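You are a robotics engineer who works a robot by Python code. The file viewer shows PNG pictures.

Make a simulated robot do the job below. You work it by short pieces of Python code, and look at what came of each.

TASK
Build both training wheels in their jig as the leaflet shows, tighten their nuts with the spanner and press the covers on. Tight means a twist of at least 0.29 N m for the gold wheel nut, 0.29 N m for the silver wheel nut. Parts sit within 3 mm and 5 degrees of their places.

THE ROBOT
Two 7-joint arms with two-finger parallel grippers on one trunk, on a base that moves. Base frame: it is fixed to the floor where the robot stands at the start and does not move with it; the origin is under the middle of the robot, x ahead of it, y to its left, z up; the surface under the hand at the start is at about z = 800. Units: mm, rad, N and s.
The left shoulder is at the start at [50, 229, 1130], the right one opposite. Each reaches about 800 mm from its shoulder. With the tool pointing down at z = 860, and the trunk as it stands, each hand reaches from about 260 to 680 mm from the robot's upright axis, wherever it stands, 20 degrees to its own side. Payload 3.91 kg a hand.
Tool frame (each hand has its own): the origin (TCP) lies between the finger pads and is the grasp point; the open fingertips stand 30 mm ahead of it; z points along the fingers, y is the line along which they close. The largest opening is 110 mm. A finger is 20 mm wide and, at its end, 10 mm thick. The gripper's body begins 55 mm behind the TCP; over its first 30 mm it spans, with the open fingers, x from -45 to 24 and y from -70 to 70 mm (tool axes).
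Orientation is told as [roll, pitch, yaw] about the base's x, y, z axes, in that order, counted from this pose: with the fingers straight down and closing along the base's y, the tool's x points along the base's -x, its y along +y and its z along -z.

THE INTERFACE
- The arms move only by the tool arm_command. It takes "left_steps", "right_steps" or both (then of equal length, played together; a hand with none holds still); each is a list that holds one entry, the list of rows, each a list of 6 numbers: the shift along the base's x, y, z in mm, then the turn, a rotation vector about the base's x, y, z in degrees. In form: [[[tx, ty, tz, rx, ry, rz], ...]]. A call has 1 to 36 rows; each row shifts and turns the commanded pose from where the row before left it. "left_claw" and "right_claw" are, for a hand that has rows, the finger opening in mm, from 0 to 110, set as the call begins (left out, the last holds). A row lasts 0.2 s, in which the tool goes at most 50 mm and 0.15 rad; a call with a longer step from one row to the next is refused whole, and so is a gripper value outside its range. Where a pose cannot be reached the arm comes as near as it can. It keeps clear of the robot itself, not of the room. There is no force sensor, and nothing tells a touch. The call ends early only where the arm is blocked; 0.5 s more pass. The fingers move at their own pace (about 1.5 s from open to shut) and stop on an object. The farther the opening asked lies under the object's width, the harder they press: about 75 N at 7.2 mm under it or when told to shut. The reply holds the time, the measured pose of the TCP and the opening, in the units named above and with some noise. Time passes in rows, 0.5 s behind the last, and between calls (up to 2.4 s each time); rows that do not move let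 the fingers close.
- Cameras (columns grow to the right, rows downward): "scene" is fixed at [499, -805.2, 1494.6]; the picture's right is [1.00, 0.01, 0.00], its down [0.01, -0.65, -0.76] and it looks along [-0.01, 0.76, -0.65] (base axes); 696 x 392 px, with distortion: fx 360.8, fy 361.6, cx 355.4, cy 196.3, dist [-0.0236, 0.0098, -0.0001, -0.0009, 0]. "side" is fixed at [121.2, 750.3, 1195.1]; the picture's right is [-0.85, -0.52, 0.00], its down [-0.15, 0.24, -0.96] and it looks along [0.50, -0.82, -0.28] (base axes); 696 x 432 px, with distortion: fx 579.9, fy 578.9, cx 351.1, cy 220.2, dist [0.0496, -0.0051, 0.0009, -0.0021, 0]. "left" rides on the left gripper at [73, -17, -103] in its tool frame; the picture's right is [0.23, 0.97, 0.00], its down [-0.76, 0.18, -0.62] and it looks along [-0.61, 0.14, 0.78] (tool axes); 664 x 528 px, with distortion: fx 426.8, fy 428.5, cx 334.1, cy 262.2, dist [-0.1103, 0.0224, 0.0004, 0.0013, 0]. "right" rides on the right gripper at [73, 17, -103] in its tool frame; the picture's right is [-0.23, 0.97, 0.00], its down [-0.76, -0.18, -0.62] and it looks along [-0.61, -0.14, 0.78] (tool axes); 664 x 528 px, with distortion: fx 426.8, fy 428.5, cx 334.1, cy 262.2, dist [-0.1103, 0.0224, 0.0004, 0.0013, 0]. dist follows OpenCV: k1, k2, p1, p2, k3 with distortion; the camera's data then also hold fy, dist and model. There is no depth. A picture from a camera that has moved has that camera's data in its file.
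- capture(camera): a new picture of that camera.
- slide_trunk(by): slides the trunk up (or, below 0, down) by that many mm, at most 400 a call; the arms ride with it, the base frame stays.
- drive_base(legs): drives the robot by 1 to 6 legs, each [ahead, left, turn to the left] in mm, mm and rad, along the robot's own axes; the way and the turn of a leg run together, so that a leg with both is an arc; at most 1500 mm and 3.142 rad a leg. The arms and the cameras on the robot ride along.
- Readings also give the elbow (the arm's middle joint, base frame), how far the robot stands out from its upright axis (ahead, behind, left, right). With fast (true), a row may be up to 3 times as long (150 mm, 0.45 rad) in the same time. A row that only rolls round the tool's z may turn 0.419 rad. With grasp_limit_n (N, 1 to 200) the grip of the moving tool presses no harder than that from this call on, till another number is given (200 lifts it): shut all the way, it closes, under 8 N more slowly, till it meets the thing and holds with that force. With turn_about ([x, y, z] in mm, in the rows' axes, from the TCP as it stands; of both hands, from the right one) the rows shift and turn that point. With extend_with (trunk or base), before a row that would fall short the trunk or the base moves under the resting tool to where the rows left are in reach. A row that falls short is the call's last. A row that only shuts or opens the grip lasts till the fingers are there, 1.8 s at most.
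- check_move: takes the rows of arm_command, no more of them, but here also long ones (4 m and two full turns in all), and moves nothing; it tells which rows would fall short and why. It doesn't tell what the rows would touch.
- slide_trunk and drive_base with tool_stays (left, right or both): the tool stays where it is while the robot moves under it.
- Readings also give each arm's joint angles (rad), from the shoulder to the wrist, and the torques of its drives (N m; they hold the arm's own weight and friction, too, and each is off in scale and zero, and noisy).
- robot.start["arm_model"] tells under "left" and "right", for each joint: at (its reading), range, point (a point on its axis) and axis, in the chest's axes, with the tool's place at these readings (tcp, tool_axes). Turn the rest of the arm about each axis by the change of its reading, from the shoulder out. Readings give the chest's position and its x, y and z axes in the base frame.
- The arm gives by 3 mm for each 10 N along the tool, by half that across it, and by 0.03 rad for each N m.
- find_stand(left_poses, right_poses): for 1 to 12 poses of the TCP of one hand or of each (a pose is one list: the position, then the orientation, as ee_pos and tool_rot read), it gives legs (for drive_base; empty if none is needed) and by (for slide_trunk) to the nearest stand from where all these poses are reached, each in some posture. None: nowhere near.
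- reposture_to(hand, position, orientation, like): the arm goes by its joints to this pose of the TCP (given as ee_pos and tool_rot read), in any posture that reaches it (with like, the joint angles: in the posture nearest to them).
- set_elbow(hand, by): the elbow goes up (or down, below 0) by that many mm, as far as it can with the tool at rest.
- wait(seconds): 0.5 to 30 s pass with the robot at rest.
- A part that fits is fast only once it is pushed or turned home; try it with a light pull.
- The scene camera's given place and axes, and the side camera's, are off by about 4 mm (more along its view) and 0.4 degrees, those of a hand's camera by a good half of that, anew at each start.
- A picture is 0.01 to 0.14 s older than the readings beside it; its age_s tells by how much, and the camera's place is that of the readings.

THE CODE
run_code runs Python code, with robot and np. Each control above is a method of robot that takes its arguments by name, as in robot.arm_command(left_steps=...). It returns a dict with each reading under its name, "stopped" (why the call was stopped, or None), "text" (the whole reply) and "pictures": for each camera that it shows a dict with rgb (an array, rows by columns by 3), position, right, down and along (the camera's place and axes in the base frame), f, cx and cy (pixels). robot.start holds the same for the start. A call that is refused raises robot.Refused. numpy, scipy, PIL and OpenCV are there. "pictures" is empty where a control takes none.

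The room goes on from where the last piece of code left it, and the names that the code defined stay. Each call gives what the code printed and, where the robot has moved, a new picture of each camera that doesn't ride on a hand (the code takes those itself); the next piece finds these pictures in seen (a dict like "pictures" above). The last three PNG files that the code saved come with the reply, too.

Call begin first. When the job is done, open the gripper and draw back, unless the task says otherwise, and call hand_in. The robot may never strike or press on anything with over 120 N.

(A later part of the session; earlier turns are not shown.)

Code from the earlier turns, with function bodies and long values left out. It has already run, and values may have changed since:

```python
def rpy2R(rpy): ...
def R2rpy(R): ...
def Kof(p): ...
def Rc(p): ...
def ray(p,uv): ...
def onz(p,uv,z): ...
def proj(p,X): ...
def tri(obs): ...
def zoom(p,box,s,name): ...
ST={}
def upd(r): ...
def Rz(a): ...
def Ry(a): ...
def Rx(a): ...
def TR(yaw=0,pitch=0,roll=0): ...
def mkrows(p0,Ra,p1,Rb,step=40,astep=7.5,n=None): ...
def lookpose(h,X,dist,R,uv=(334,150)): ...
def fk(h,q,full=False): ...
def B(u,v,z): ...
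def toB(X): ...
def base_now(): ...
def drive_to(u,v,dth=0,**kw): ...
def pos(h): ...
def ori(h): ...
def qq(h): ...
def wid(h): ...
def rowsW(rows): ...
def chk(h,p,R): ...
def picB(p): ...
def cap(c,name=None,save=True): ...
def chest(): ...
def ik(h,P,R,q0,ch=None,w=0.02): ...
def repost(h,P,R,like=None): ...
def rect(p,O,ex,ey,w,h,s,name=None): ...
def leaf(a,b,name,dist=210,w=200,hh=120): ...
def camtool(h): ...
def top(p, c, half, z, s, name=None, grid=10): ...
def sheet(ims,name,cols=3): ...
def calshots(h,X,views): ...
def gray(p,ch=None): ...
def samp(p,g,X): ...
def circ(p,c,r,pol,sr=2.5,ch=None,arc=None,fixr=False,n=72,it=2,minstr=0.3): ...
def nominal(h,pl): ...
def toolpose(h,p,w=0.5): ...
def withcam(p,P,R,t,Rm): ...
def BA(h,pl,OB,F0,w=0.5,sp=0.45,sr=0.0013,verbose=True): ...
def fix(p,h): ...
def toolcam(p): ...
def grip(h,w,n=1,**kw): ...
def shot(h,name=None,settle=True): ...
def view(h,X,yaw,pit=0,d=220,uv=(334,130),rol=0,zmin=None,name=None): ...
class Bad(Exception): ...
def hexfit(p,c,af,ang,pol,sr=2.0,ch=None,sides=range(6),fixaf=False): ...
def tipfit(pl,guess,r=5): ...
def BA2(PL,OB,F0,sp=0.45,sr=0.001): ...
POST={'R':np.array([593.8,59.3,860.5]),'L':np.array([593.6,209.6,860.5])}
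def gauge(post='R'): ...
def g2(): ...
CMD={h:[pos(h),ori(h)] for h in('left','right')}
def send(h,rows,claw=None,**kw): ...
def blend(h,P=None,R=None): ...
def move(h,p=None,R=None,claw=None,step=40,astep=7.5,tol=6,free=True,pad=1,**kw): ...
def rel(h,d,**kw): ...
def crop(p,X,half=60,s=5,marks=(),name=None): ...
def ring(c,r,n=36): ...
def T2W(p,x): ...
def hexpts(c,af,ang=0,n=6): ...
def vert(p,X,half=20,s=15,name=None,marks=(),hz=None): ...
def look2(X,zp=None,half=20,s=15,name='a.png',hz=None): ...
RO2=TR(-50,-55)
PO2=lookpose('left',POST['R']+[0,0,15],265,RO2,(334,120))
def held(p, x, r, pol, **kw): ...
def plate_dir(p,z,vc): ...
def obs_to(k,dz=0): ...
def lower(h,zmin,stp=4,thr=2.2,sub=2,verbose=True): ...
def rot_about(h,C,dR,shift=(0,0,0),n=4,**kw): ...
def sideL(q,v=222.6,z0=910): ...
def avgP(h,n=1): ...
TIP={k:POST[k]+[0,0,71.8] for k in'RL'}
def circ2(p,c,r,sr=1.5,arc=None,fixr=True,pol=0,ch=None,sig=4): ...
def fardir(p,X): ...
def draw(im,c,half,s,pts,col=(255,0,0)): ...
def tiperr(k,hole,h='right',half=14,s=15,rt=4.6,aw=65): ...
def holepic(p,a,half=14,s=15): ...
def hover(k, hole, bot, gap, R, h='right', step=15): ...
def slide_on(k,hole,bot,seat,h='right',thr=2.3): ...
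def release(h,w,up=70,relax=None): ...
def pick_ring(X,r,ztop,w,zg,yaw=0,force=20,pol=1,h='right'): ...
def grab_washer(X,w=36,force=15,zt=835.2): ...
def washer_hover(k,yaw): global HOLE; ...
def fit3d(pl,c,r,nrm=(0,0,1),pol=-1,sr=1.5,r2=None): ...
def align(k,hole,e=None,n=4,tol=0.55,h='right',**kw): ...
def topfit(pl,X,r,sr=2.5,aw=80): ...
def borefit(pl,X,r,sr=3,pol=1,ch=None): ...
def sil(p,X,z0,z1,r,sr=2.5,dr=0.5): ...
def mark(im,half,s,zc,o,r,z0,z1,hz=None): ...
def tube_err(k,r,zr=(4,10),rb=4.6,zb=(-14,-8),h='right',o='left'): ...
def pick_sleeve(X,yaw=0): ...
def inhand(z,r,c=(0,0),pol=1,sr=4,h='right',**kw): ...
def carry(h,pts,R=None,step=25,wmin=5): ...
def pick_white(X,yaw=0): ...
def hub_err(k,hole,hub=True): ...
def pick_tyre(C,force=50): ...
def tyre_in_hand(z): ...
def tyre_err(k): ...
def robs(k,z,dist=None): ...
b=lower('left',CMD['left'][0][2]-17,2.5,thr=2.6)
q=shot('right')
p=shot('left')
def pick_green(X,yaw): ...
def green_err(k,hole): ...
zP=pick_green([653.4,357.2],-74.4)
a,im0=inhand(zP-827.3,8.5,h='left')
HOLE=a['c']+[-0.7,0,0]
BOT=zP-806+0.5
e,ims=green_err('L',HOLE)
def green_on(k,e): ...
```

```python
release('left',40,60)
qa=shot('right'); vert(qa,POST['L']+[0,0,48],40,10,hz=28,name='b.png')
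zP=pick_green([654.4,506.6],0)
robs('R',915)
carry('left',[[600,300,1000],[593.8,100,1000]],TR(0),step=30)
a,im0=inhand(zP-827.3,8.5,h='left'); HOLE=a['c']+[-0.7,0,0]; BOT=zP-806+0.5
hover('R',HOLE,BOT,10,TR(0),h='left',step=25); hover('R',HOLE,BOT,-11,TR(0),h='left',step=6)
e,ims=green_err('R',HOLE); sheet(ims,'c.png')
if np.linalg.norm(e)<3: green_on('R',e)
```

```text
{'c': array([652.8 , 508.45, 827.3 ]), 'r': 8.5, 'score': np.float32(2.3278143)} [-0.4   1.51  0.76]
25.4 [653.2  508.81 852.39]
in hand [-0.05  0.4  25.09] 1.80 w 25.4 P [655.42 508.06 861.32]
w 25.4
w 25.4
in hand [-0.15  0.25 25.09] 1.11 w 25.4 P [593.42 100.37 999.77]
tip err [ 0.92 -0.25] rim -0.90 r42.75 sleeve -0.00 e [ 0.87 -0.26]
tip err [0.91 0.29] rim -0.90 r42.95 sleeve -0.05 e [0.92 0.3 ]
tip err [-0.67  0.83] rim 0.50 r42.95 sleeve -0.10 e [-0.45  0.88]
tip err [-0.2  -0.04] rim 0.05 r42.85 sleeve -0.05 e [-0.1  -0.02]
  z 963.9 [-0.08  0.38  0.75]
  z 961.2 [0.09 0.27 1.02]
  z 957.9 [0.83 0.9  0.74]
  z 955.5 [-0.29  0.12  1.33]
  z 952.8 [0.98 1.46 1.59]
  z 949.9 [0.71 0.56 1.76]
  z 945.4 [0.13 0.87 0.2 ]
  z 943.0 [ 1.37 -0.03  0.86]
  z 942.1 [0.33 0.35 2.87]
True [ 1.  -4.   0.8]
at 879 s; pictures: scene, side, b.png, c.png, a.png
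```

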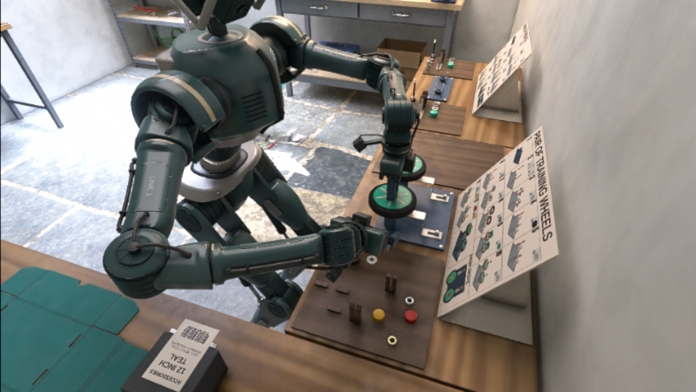

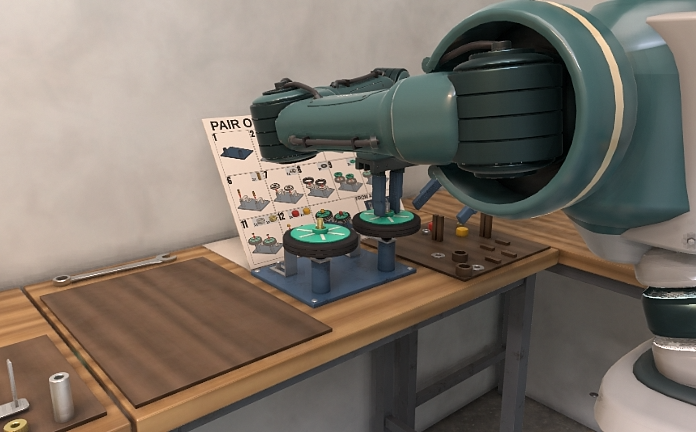

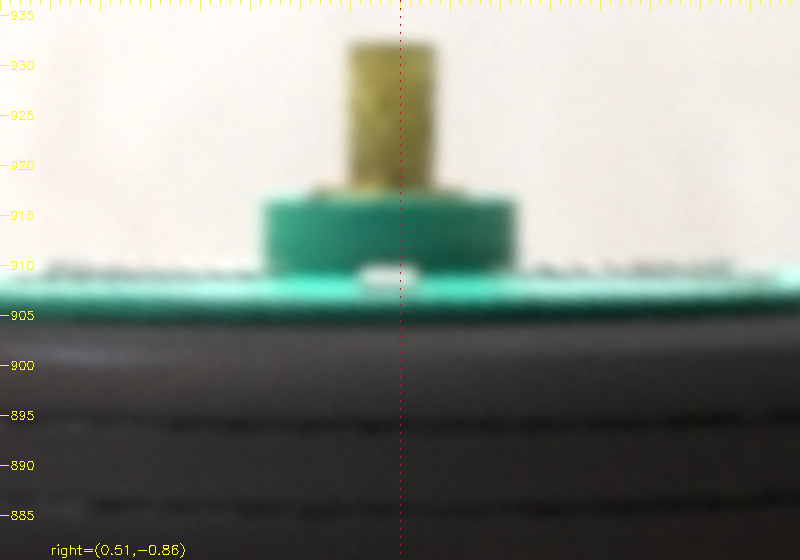

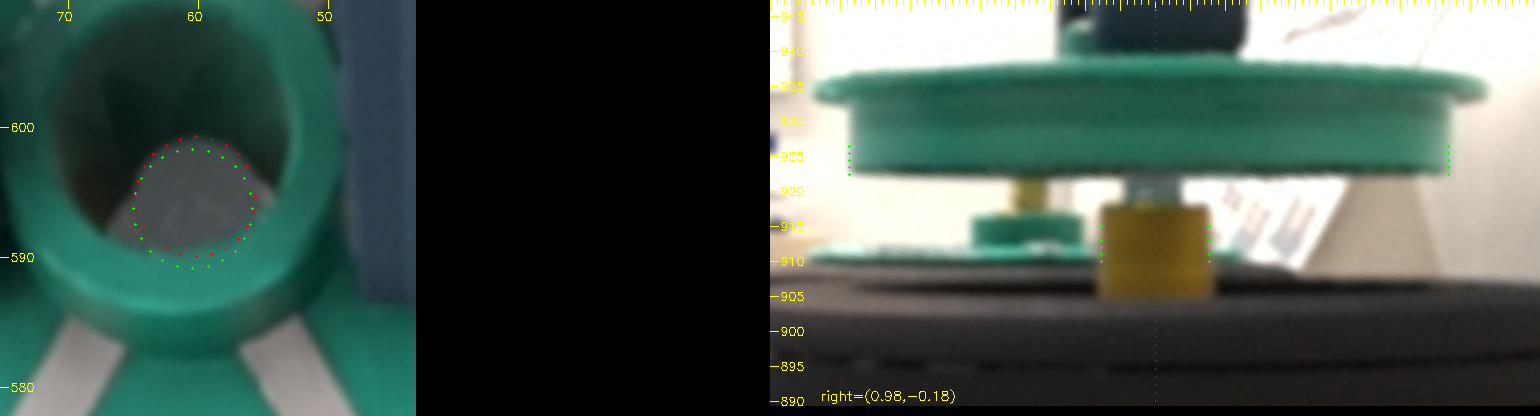

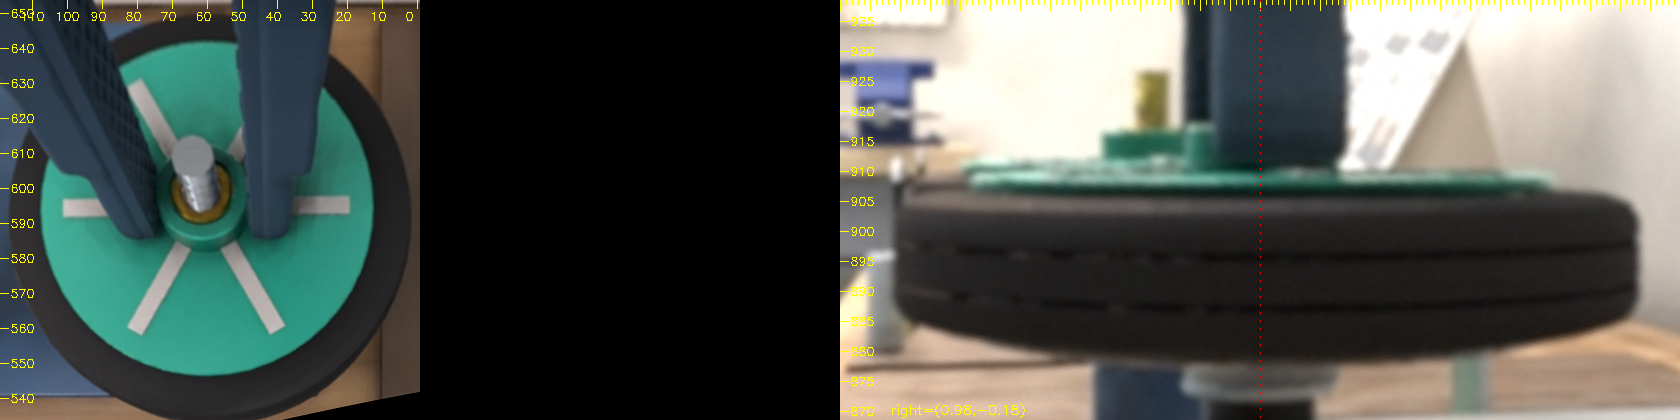

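```python
release('left',40,65)
qa=shot('right'); vert(qa,POST['R']+[0,0,48],40,8,hz=28,name='c.png')
move('right',[*CMD['right'][0][:2],985]); move('right',[582.5,-90,985],TR(60),claw=33)
move('left',[520,170,1030],TR(-50,-30),claw=110); move('left',PO2+[0,0,12],RO2)
def get_washer(X,yaw):
    move('right',[*X,985],TR(yaw),claw=33); move('right',[*X,880],step=30); move('right',[*X,856],step=10,pad=2)
    p=shot('right'); a=circ2(p,[*X,807.6],5.5,2.5,pol=1); print(a,p['P']-CMD['right'][0]); off=0.5*(p['P']-CMD['right'][0])
    ims=grab_washer(a['c'][:2]-off[:2],w=33,force=7); sheet(ims,'b.png')
    if wid('right')<20: raise Bad('no washer')
get_washer([582.5,-70.1],60)
def washer_hover(k,yaw):
    global HOLE
    carry('right',[[*CMD['right'][0][:2],985]],step=20)
    carry('right',[[600,POST[k][1]-40,985]],TR(yaw),step=25)
    p=shot('right'); tc=toolcam(p); a=circ2(tc,[0,0,29],5.4,4,fixr=False); b=circ2(tc,a['c'],13,1.5,arc=[(-50,50),(130,230)],fixr=False); print(a,b,wid('right'))
    HOLE=(a['c']+b['c'])/2; im0=holepic(p,b,14,15)
    hover(k,HOLE,30,15,TR(yaw),step=30); hover(k,HOLE,30,3,TR(yaw),step=6)
    e,im,p=tiperr(k,HOLE); q=shot('left')
    sheet([im0,im,vert(q,TIP[k]+[0,0,0],16,13)],'a.png')
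    return e
e=washer_hover('R',75)
```

```text
{'c': array([583.65, -69.8 , 807.6 ]), 'r': 5.5, 'score': np.float32(3.552591)} [ 2.77 -0.94 -0.08]
down [582.84 -69.69 836.92] [ 0.46 -0.33  1.72]
w 23.8 [582.79 -70.19 836.57]
w 23.8
{'c': array([ 0.2 ,  1.05, 28.  ]), 'r': np.float64(5.5), 'score': np.float32(3.8522627)}
{'c': array([ 1.5 ,  0.05, 28.  ]), 'r': np.float64(5.45), 'score': np.float32(3.6717682)}
{'c': array([ 1.5 ,  0.05, 28.  ]), 'r': np.float64(5.4), 'score': np.float32(3.3763957)}
w 23.8
w 23.8
{'c': array([ 0.8 , -0.05, 29.  ]), 'r': np.float64(5.7), 'score': np.float32(3.7610767)} {'c': array([ 1.35, -0.05, 29.  ]), 'r': np.float64(13.25), 'score': np.float32(3.754323)} 23.8
tip [594.75  60.1  932.3 ] score 2.70 err [-0.26  0.61 -4.38] P-cmd [1.05 0.19 0.29]
at 905 s; pictures: scene, side, c.png, b.png, a.png
```

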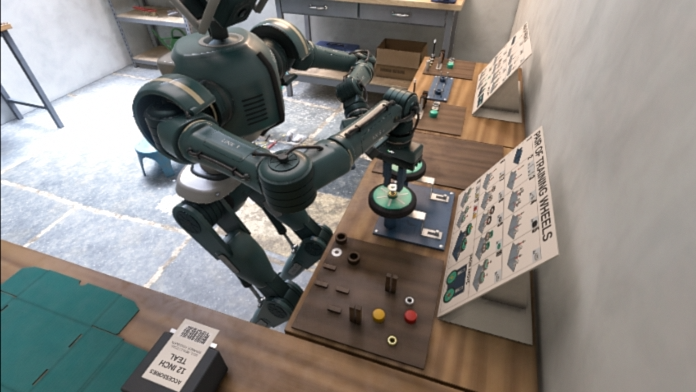

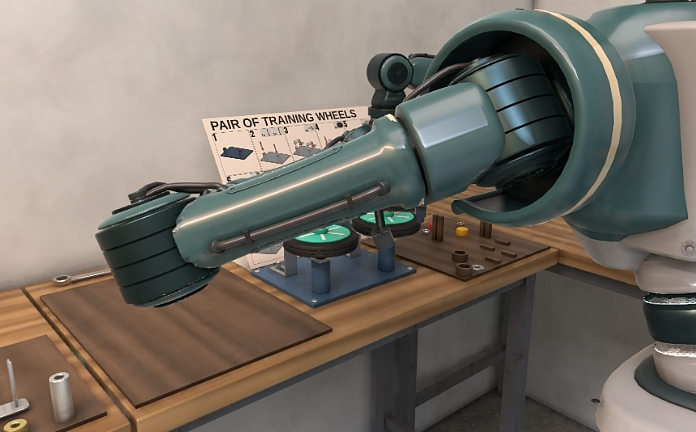

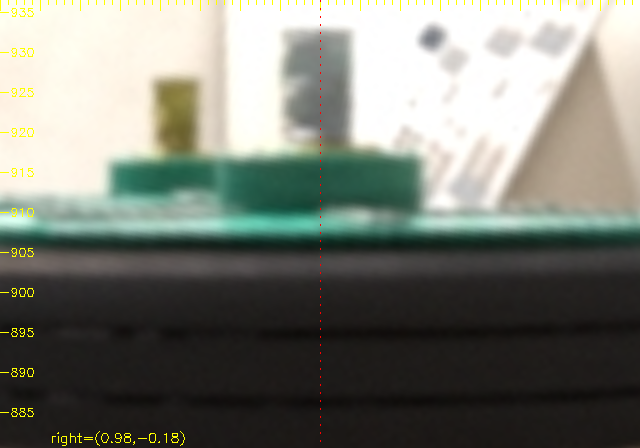

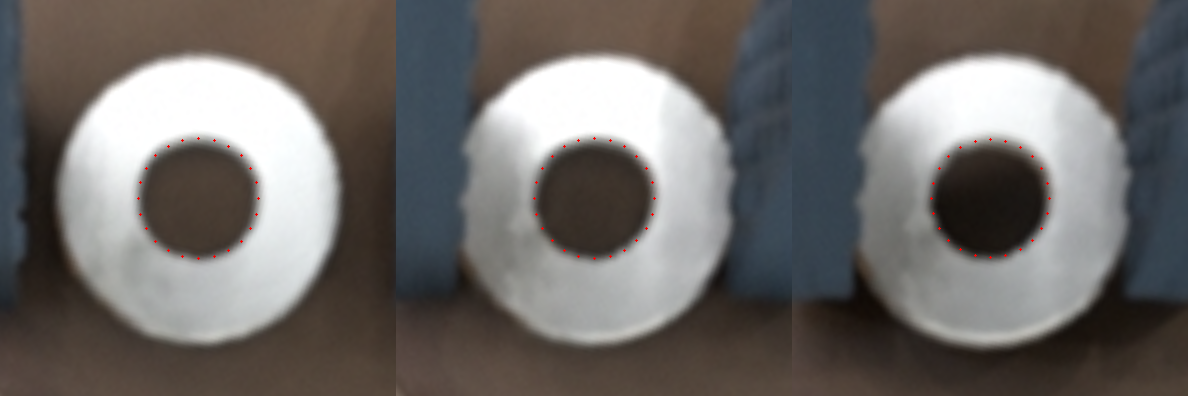

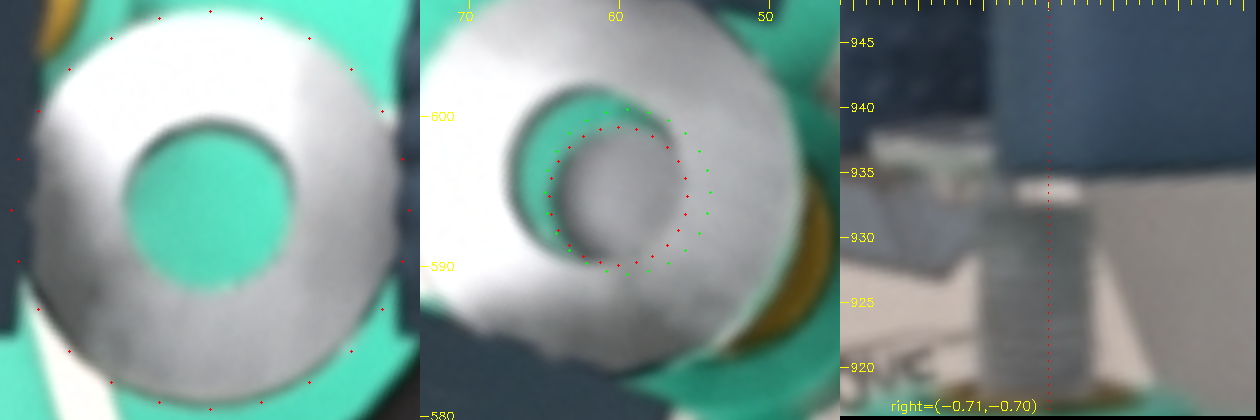

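```python
print(toB(ST['left_elbow']),toB(ST['right_elbow']))
def washer_down(k,e):
    ok,im=align(k,HOLE,e)
    b=lower('right',948.6,4,thr=2.4); print(ok,b)
    q=shot('left'); ims=[vert(q,TIP[k]+[0,0,-8],16,13)]
    if b and CMD['right'][0][2]>950: sheet(ims,'c.png'); raise Bad('blocked')
    release('right',40,45,relax=0); q=shot('left'); sheet(ims+[vert(q,TIP[k]+[0,0,-8],16,13)],'c.png')
washer_down('R',e)
get_washer([493.3,-75.4],70)
obs_to('L'); print(toB(ST['left_elbow']))
e=washer_hover('L',45)
```

```text
[ 347.64  567.81 1026.4 ] [ 471.74 -212.18 1130.  ]
tip [594.7   60.15 932.3 ] score 2.77 err [-0.3   0.62 -4.48] P-cmd [ 1.27 -0.32  0.39]
tip [594.5   59.95 932.3 ] score 1.84 err [ 0.55 -0.01 -5.69] P-cmd [ 0.48 -0.4   1.59]
tip [594.55  59.95 932.3 ] score 1.84 err [ 0.64 -0.11 -5.64] P-cmd [-0.06 -0.29  1.54]
tip [594.    60.15 932.3 ] score 2.35 err [-0.9   0.1  -4.08] P-cmd [ 0.4  -0.18 -0.02]
  z 962.3 [ 1.05 -0.81  0.87]
  z 957.8 [ 0.14 -0.65  0.43]
  z 953.8 [ 0.6  -0.36  0.36]
  z 950.7 [ 0.11 -0.56  1.35]
  z 948.6 [ 0.72 -0.62 -0.04]
False False
{'c': array([493.35, -75.65, 807.6 ]), 'r': 5.5, 'score': np.float32(3.7513974)} [ 0.55 -0.49 -1.15]
down [492.87 -76.21 835.27] [-0.27 -0.76  0.07]
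w 23.4 [492.77 -75.96 835.27]
w 23.4
{'c': array([-0.2,  0.4, 28. ]), 'r': np.float64(5.5), 'score': np.float32(3.993047)}
{'c': array([-0.8,  0.2, 28. ]), 'r': np.float64(5.45), 'score': np.float32(4.003479)}
{'c': array([-0.95,  0.2 , 28.  ]), 'r': np.float64(5.45), 'score': np.float32(3.855319)}
[ 305.64  606.87 1064.7 ]
w 23.4
w 23.4
{'c': array([-1.5 ,  0.15, 29.  ]), 'r': np.float64(5.65), 'score': np.float32(2.9915235)} {'c': array([-1.05,  0.2 , 29.  ]), 'r': np.float64(13.15), 'score': np.float32(3.4687254)} 23.4
tip [593.4 209.5 932.3] score 3.85 err [-1.22 -0.87 -4.5 ] P-cmd [0.93 0.61 0.32]
at 936 s; pictures: scene, side, c.png, b.png, a.png
```

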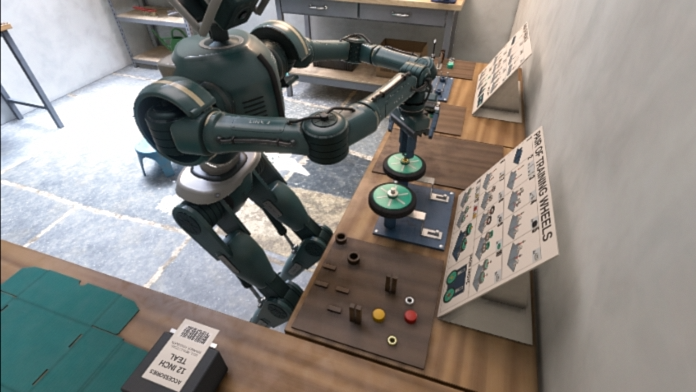

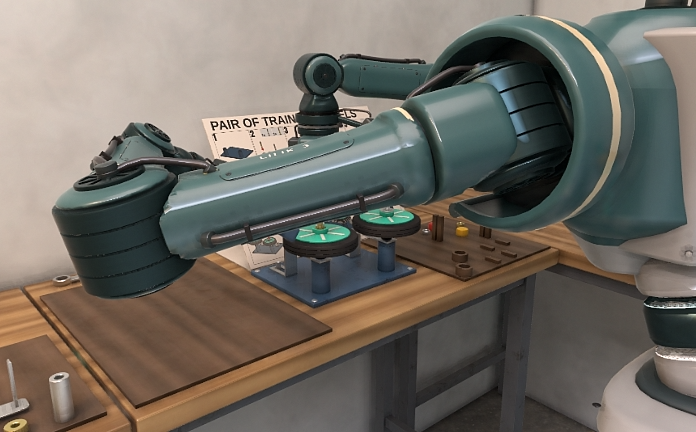

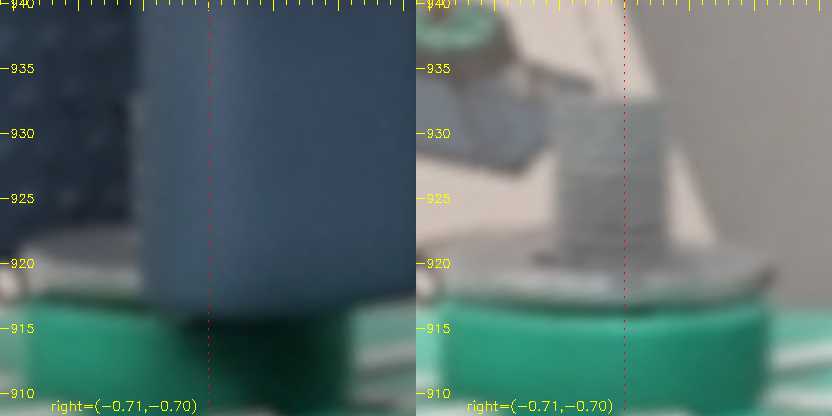

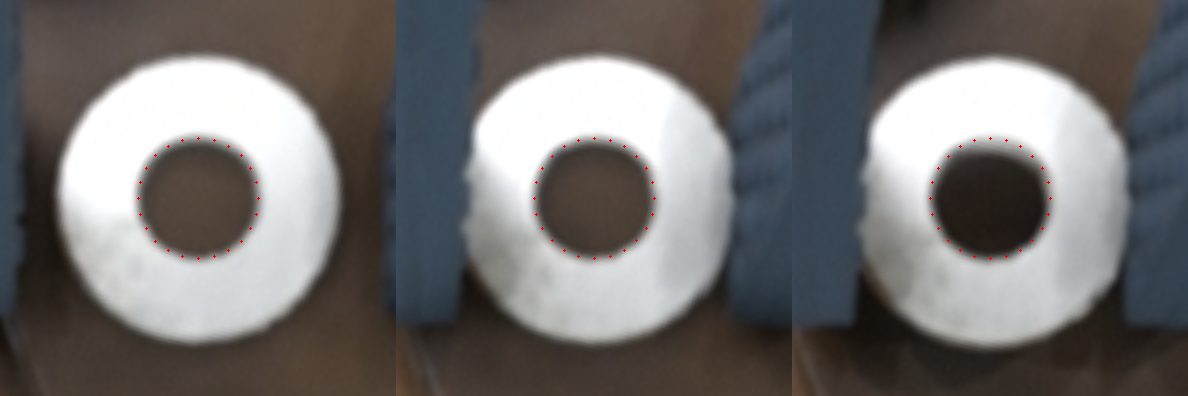

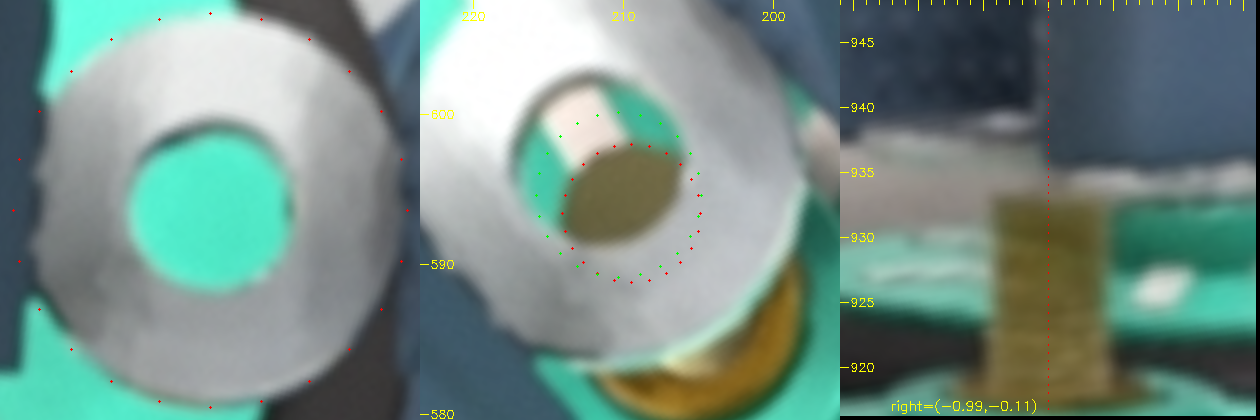

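```python
washer_down('L',e)
move('right',[620,-100,990],TR(20),claw=60)
NG=[view('right',[681.5,-258,814],y,pt,190,zmin=880) for y,pt in[(0,15),(0,-10),(60,5)]]
move('right',[680,-200,930],TR(0))
NS=[view('right',[695,-157.3,814],y,pt,200,zmin=905) for y,pt in[(0,15),(0,-5)]]
sheet([top(p,[681.5,-258],15,814,12) for p in NG]+[top(p,[695,-157.3],15,814,12) for p in NS],'a.png')
```

```text
tip [592.6 210.1 932.3] score 3.89 err [-0.87  0.44 -4.55] P-cmd [0.89 0.66 0.37]
tip [593.75 209.6  932.3 ] score 3.79 err [ 0.47  0.29 -3.91] P-cmd [ 1.45 -0.06 -0.27]
tip [593.75 209.6  932.3 ] score 3.70 err [ 0.33  0.36 -4.17] P-cmd [ 1.16 -0.39 -0.01]
  z 961.3 [ 0.6  -0.37 -0.18]
  z 957.0 [ 0.57  0.01 -0.44]
  z 953.1 [ 0.83 -0.39 -0.4 ]
  z 949.6 [ 0.4  -0.16  0.14]
  z 948.6 [ 0.34 -1.3  -0.02]
True False
at 961 s; pictures: scene, side, c.png, a.png
```

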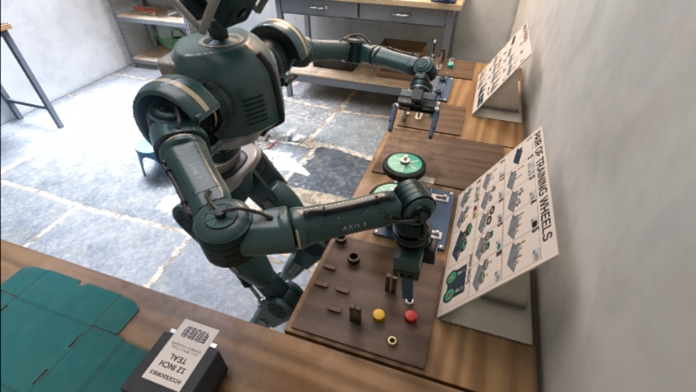

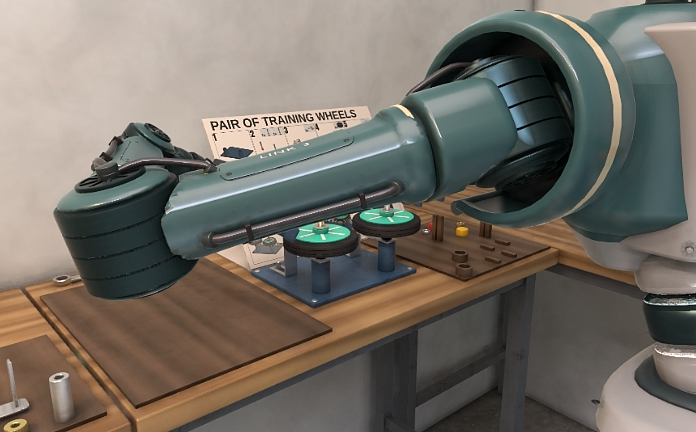

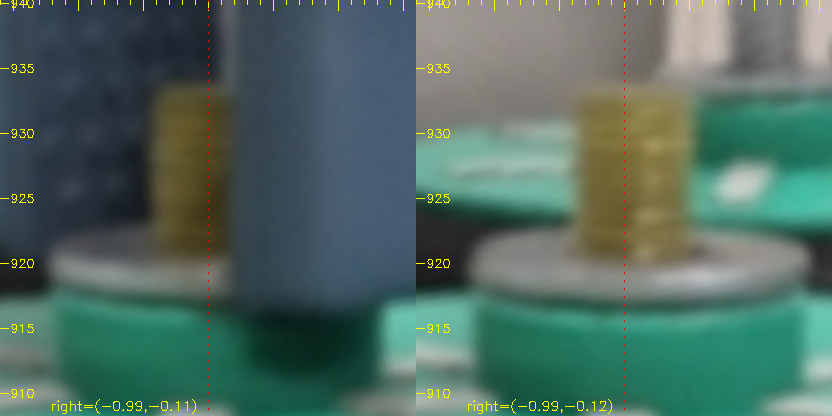

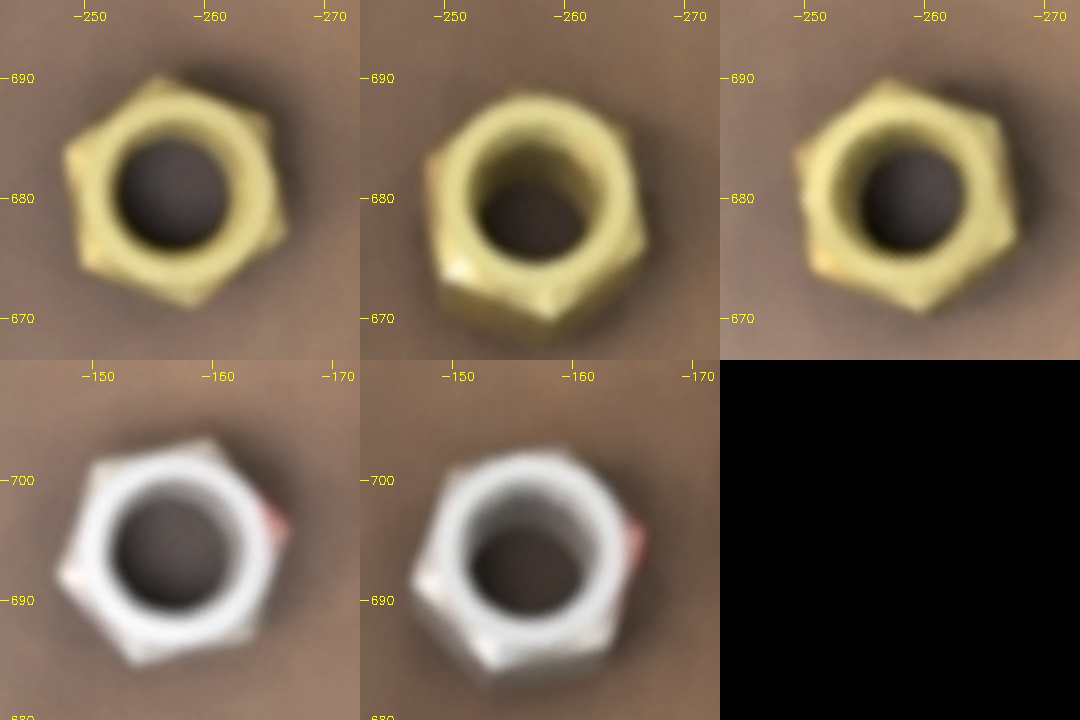

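```python
def get_nut(X,yaw,w=27):
    move('right',[*X,930],TR(yaw),claw=w); move('right',[*X,862],step=20,pad=2)
    p=shot('right'); fd=fardir(p,[*X,814]); a=circ2(p,[*X,814],5.4,2.5,pol=1,arc=[(fd+80,fd+280)]); print(a,p['P']-CMD['right'][0]); off=0.5*(p['P']-CMD['right'][0])
    move('right',[a['c'][0]-off[0],a['c'][1]-off[1],837.5],step=6,pad=2)
    grip('right',0,grasp_limit_n=7); p1=shot('right'); print(wid('right'),p1['P'])
    rel('right',[0,0,12],step=4); carry('right',[[*CMD['right'][0][:2],900],[660,-190,985]],step=20)
    return p1['P'][2]
zP=get_nut([680.6,-257.7],9); ZN=zP-814
carry('right',[[600,0,990],[600,160,990]],TR(45),step=25)
def nut_in_hand():
    p=shot('right'); tc=toolcam(p); a=circ2(tc,[0,0,ZN],5.5,3,pol=1,arc=[(-100,100)]); b=circ2(tc,[a['c'][0],a['c'][1],ZN],8.0,1.2,arc=[(130,230),(-40,40)],fixr=False); print(a,b); return p,a,b
p,a,b=nut_in_hand(); HOLE=a['c']; im0=holepic(p,a,14,15)
hover('L',HOLE,ZN+8,15,TR(45),step=30); hover('L',HOLE,ZN+8,2.5,TR(45),step=6)
e,im,p=tiperr('L',HOLE,aw=55); q=shot('left'); print(qq('right'))
sheet([im0,im,vert(q,TIP['L']+[0,0,0],16,13)],'a.png')
```

```text
{'c': array([ 680.1, -257.7,  814. ]), 'r': 5.4, 'score': np.float32(3.1446953)} [ 0.92 -1.11  0.2 ]
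16.9 [ 680.12 -257.4   839.26]
w 16.9
w 16.9
{'c': array([ 1.05,  1.3 , 25.26]), 'r': 5.5, 'score': np.float32(0.6301463)} {'c': array([ 1.8 ,  2.1 , 25.26]), 'r': np.float64(8.5), 'score': np.float32(2.4108968)}
tip [593.95 210.35 932.3 ] score 3.56 err [ -0.17   0.35 -11.42] P-cmd [0.41 0.38 0.86]
[ 1.57 -0.13 -1.47  1.12  1.53 -1.66  0.46]
at 979 s; pictures: scene, side, a.png
```

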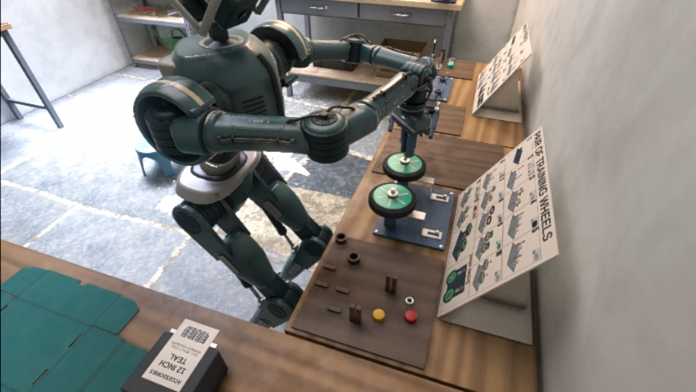

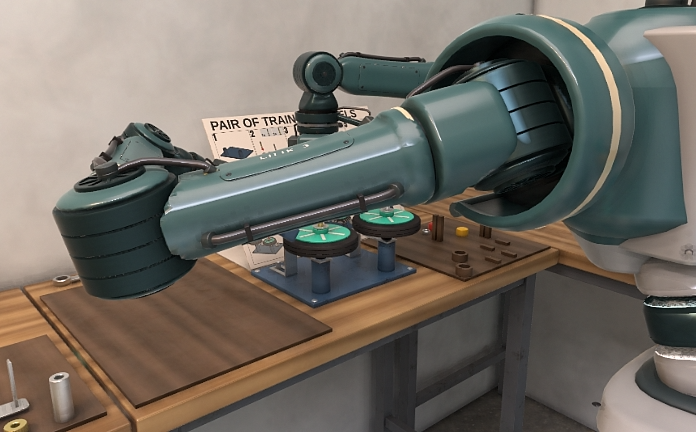

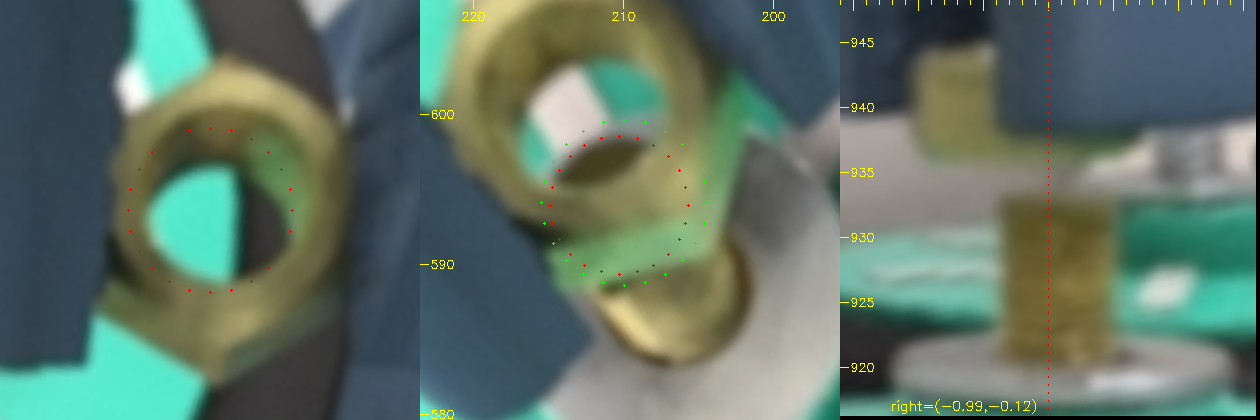

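```python
HOLE=np.array([0.2,0.2,ZN])
def spin(h,deg,C=None,dz=0,rate=15,pad=1,**kw):
    """turn about a vertical axis through C (default: the held hole)"""
    P,R=CMD[h]; C=P+R@np.array([HOLE[0],HOLE[1],0]) if C is None else np.array([C[0],C[1],0])
    n=int(np.ceil(abs(deg)/rate)); rows=[]; Pp=P
    for i in range(1,n+1):
        Pn=C+Rz(deg*i/n)@(P-C); Pn[2]=P[2]+dz*i/n; rows.append([*(Pn-Pp),0,0,deg/n]); Pp=Pn
    r=send(h,rows+[[0.]*6]*pad,**kw)
    if r.get('bad'): raise Bad('spin')
def yawof(R):
    return np.degrees(R2rpy(R)[2])
rel('right',[-1.9,0.4,3],free=False)
spin('right',180,rate=8); print(qq('right'))
move('right',CMD['right'][0]+[0,0,-3.5],TR(225),free=False,pad=2)
e,im,p=tiperr('L',HOLE,aw=50); q=shot('left')
a=dict(c=HOLE,r=5.7)
sheet([holepic(p,a),im,vert(q,TIP['L']+[0,0,0],16,13)],'a.png')
```

```text
[ 1.56 -0.13 -1.46  1.13  1.51 -1.67 -2.68]
tip [592.15 208.55 932.3 ] score 4.22 err [ -1.2   -1.27 -10.79] P-cmd [0.07 0.08 0.72]
at 986 s; pictures: scene, side, a.png
```

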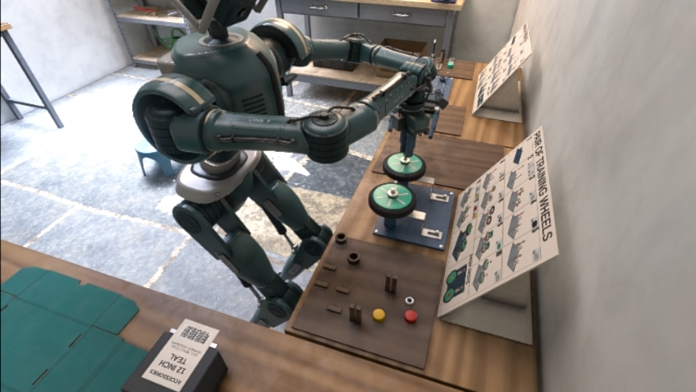

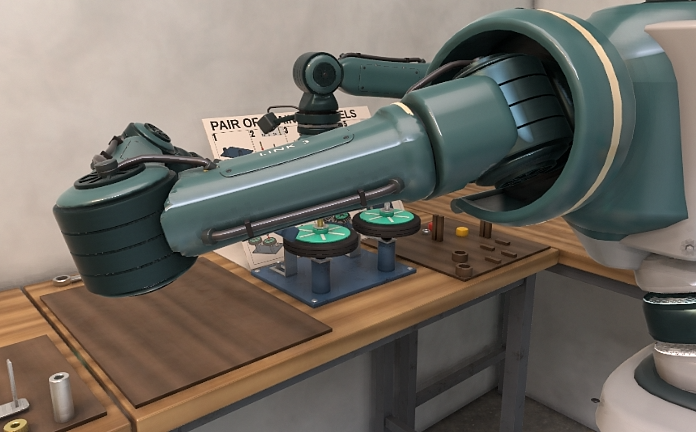

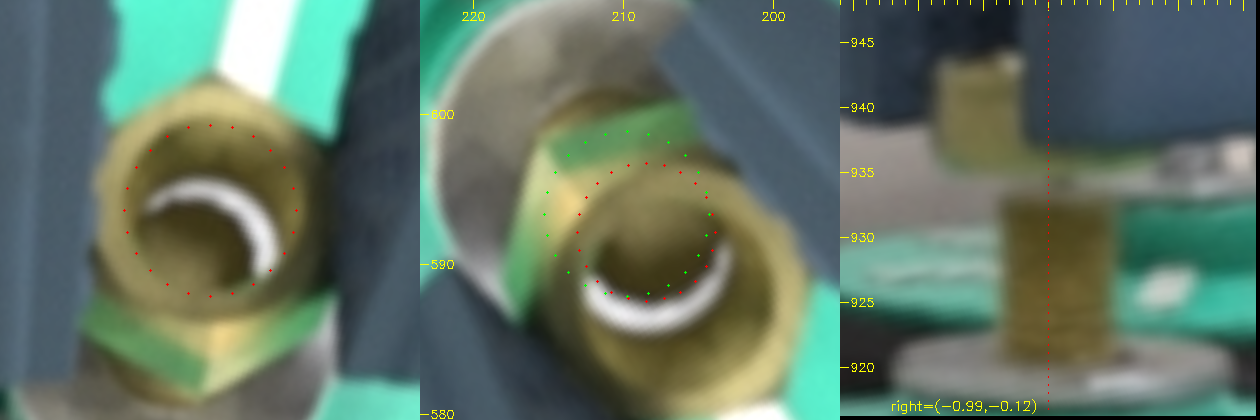

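```python
rel('right',[-0.7,-0.45,0],free=False,pad=2)
b=lower('right',955,1.5,thr=2.2); print(b)
q=shot('left'); p=shot('right'); print(T2W(p,HOLE))
sheet([holepic(p,a),vert(q,TIP['L']+[0,0,0],16,13)],'a.png')
```

```text
z 965.4 [-0.11  1.27 -0.75]
  z 964.1 [ 1.13 -0.26 -0.48]
  z 963.5 [ 0.12 -0.42  0.37]
  z 962.2 [1.4  0.44 0.56]
  z 959.9 [ 1.08 -0.24 -0.2 ]
  z 958.4 [ 0.7   0.83 -0.25]
  z 957.9 [ 0.52 -0.26  0.73]
  z 957.8 [ 0.6  -0.23  2.19]
move err right [-0.31  0.45  3.5 ] [ 0.04 -0.28  0.06]
  z 957.8 [ 0.61 -0.23  2.81]
True
[593.24 209.07 932.56]
at 993 s; pictures: scene, side, a.png
```

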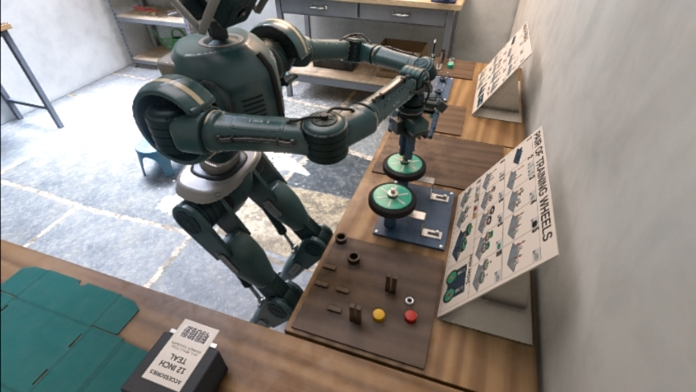

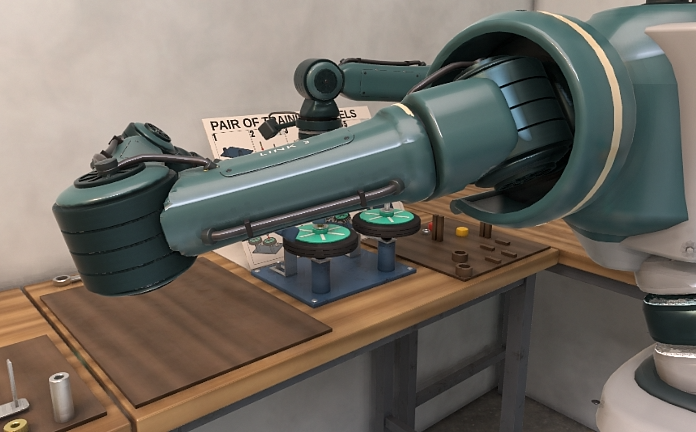

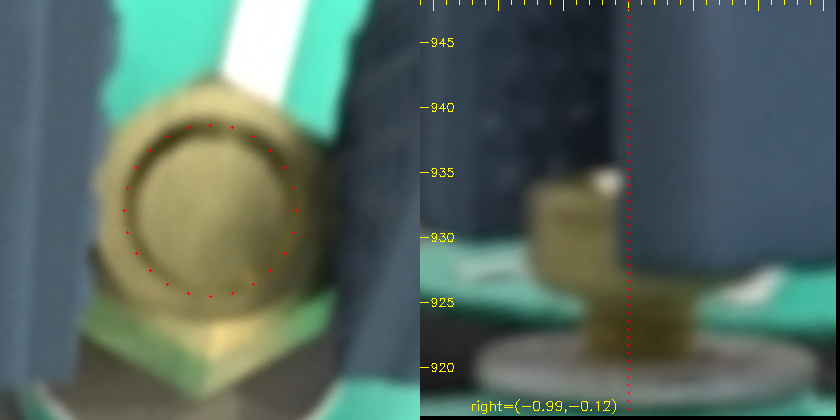

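```python
rel('right',[0.4,-0.1,1.2],free=False)
ims=[]
for i in range(4):
    spin('right',-78,dz=-0.35,rate=8)
    p=shot('right',settle=False); q=shot('left',settle=False); print(round(yawof(p['Rt']),1),round(yawof(CMD['right'][1]),1),p['P'],p['P']-CMD['right'][0],p['w'],ST['right_joint torques'][6])
    ims.append(np.vstack([holepic(p,a,14,11),vert(q,TIP['L']+[0,0,-5],14,11)]))
print(qq('right')); sheet(ims,'a.png',4)
```

```text
147.1 147.0 [593.98 209.   958.33] [ 1.1  -0.47  2.48] 16.9 -0.06
69.1 69.0 [593.76 209.55 956.25] [0.57 0.24 0.75] 16.9 -0.13
-8.8 -9.0 [593.81 209.38 955.42] [0.71 0.41 0.27] 16.9 -0.07
-87.1 -87.0 [594.1  210.26 955.51] [1.36 1.27 0.71] 16.9 -0.06
[ 1.49 -0.13 -1.41  1.13  1.42 -1.69  2.77]
at 1004 s; pictures: scene, side, a.png
```

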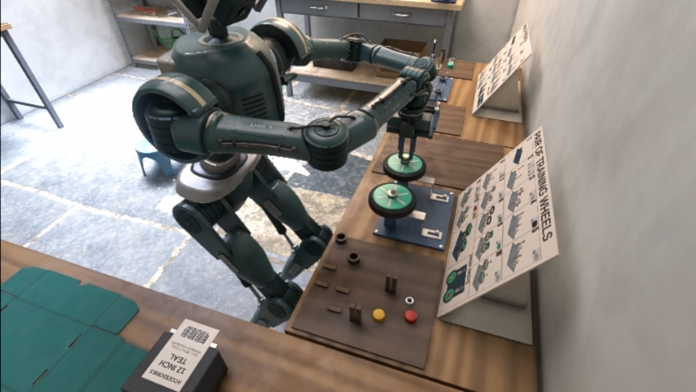

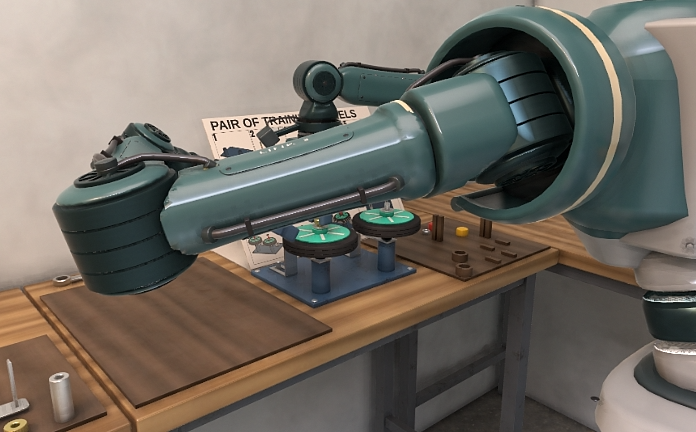

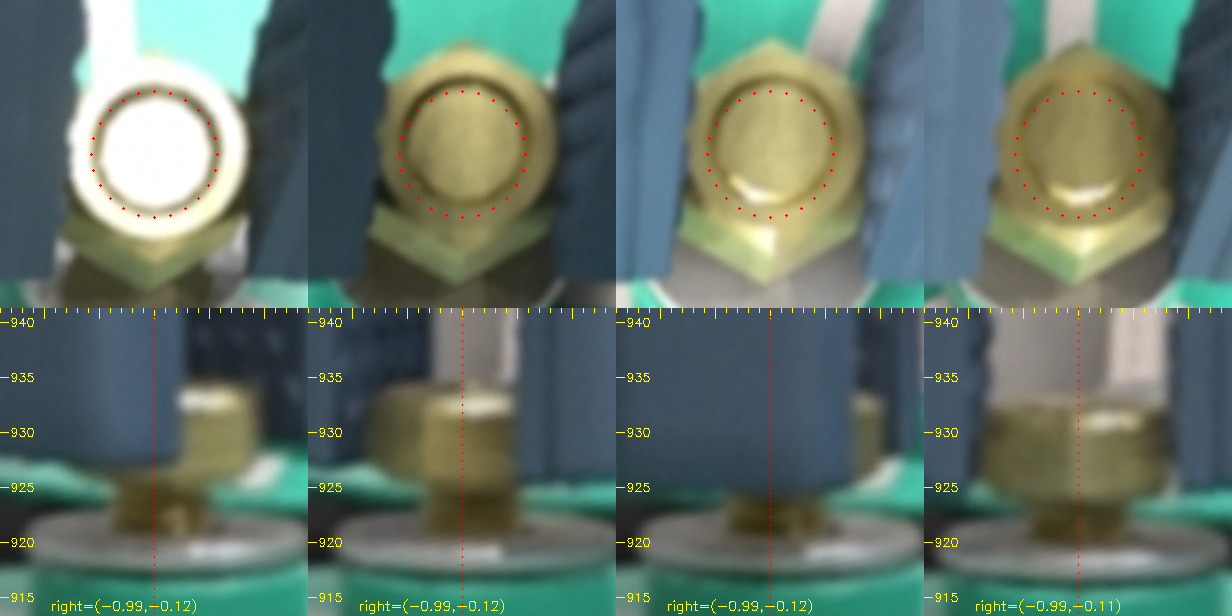

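```python
def nut_stroke(k,parts=(-100,-100,-100),back=300):
    C=CMD['right'][0][:2].copy()
    grip('right',27); spin('right',back,C=C,rate=20)
    grip('right',0,grasp_limit_n=7); w0=wid('right'); done=0
    for d in parts:
        spin('right',d,C=C,dz=d/360*1.5,rate=8); done+=d
        p=shot('right',settle=False); e=p['P']-CMD['right'][0]
        print(' yaw %.1f cmd %.1f'%(yawof(p['Rt']),yawof(CMD['right'][1])),p['P'],e,'w',w0,p['w'],ST['right_joint torques'][6])
        if p['w']>w0+0.4: print('resist'); break
    q=shot('left',settle=False)
    return np.vstack([holepic(p,a,14,11),vert(q,TIP[k]+[0,0,-5],14,11)]),done
ims=[]
for i in range(2):
    im,d=nut_stroke('L'); ims.append(im)
    if d>-300: break
sheet(ims,'a.png',4)
```

```text
yaw 113.1 cmd 113.0 [593.71 209.47 955.67] [0.96 0.49 1.29] w 16.7 16.8 -0.15
 yaw 13.1 cmd 13.0 [593.33 210.28 956.55] [0.58 1.29 2.58] w 16.7 16.8 -0.06
 yaw -86.9 cmd -87.0 [593.73 210.26 956.98] [0.99 1.27 3.43] w 16.7 16.8 -0.08
 yaw 113.1 cmd 113.0 [593.45 208.68 955.7 ] [ 0.7  -0.31  2.56] w 16.4 16.5 -0.07
 yaw 13.2 cmd 13.0 [593.47 209.16 955.93] [0.73 0.17 3.21] w 16.4 16.5 -0.14
 yaw -86.9 cmd -87.0 [594.33 209.3  956.25] [1.58 0.31 3.95] w 16.4 16.5 -0.16
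at 1035 s; pictures: scene, side, a.png
```

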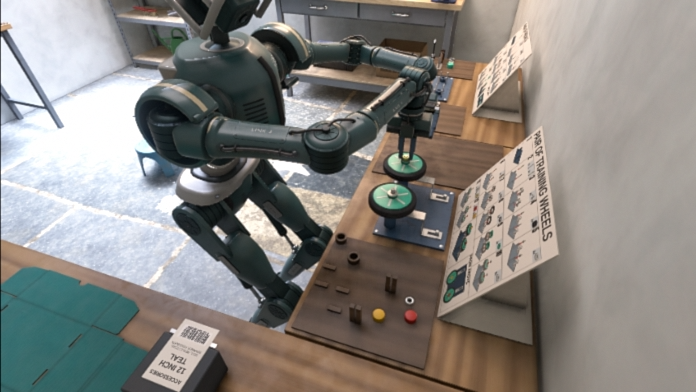

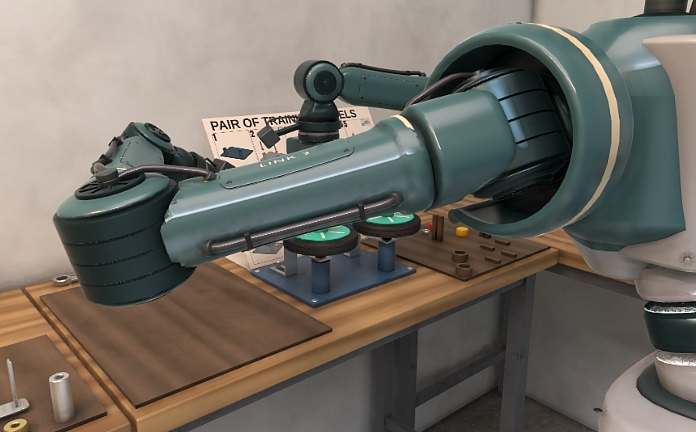

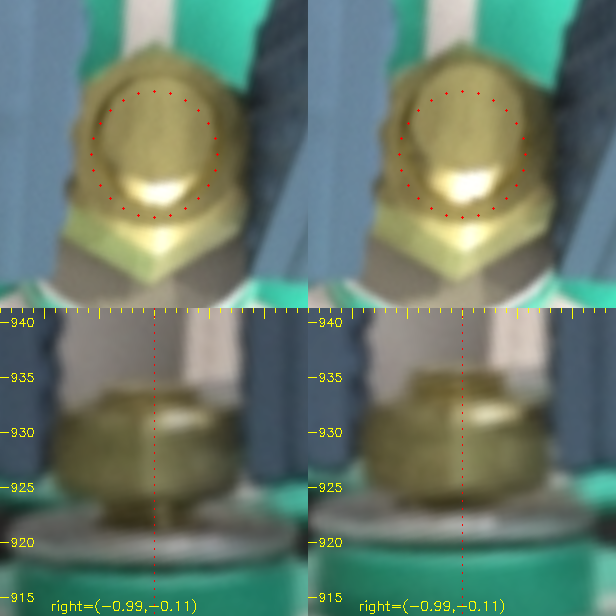

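```python
q1=shot('left'); print(q1['P'],CMD['left'][0],ST['chest position'])
grip('right',27); q2=shot('left'); p=shot('right'); print(q2['P'],p['P'],CMD['right'][0])
sheet([vert(q,POST['L']+[0,0,25],25,6,hz=60) for q in(q1,q2)],'a.png')
```

```text
[582.25 333.16 960.65] [581.91 332.35 958.81] [150.8, 59.1, 1123.5]
[581.95 333.07 960.85] [594.32 209.04 955.87] [592.74 208.99 952.3 ]
at 1038 s; pictures: scene, side, a.png
```

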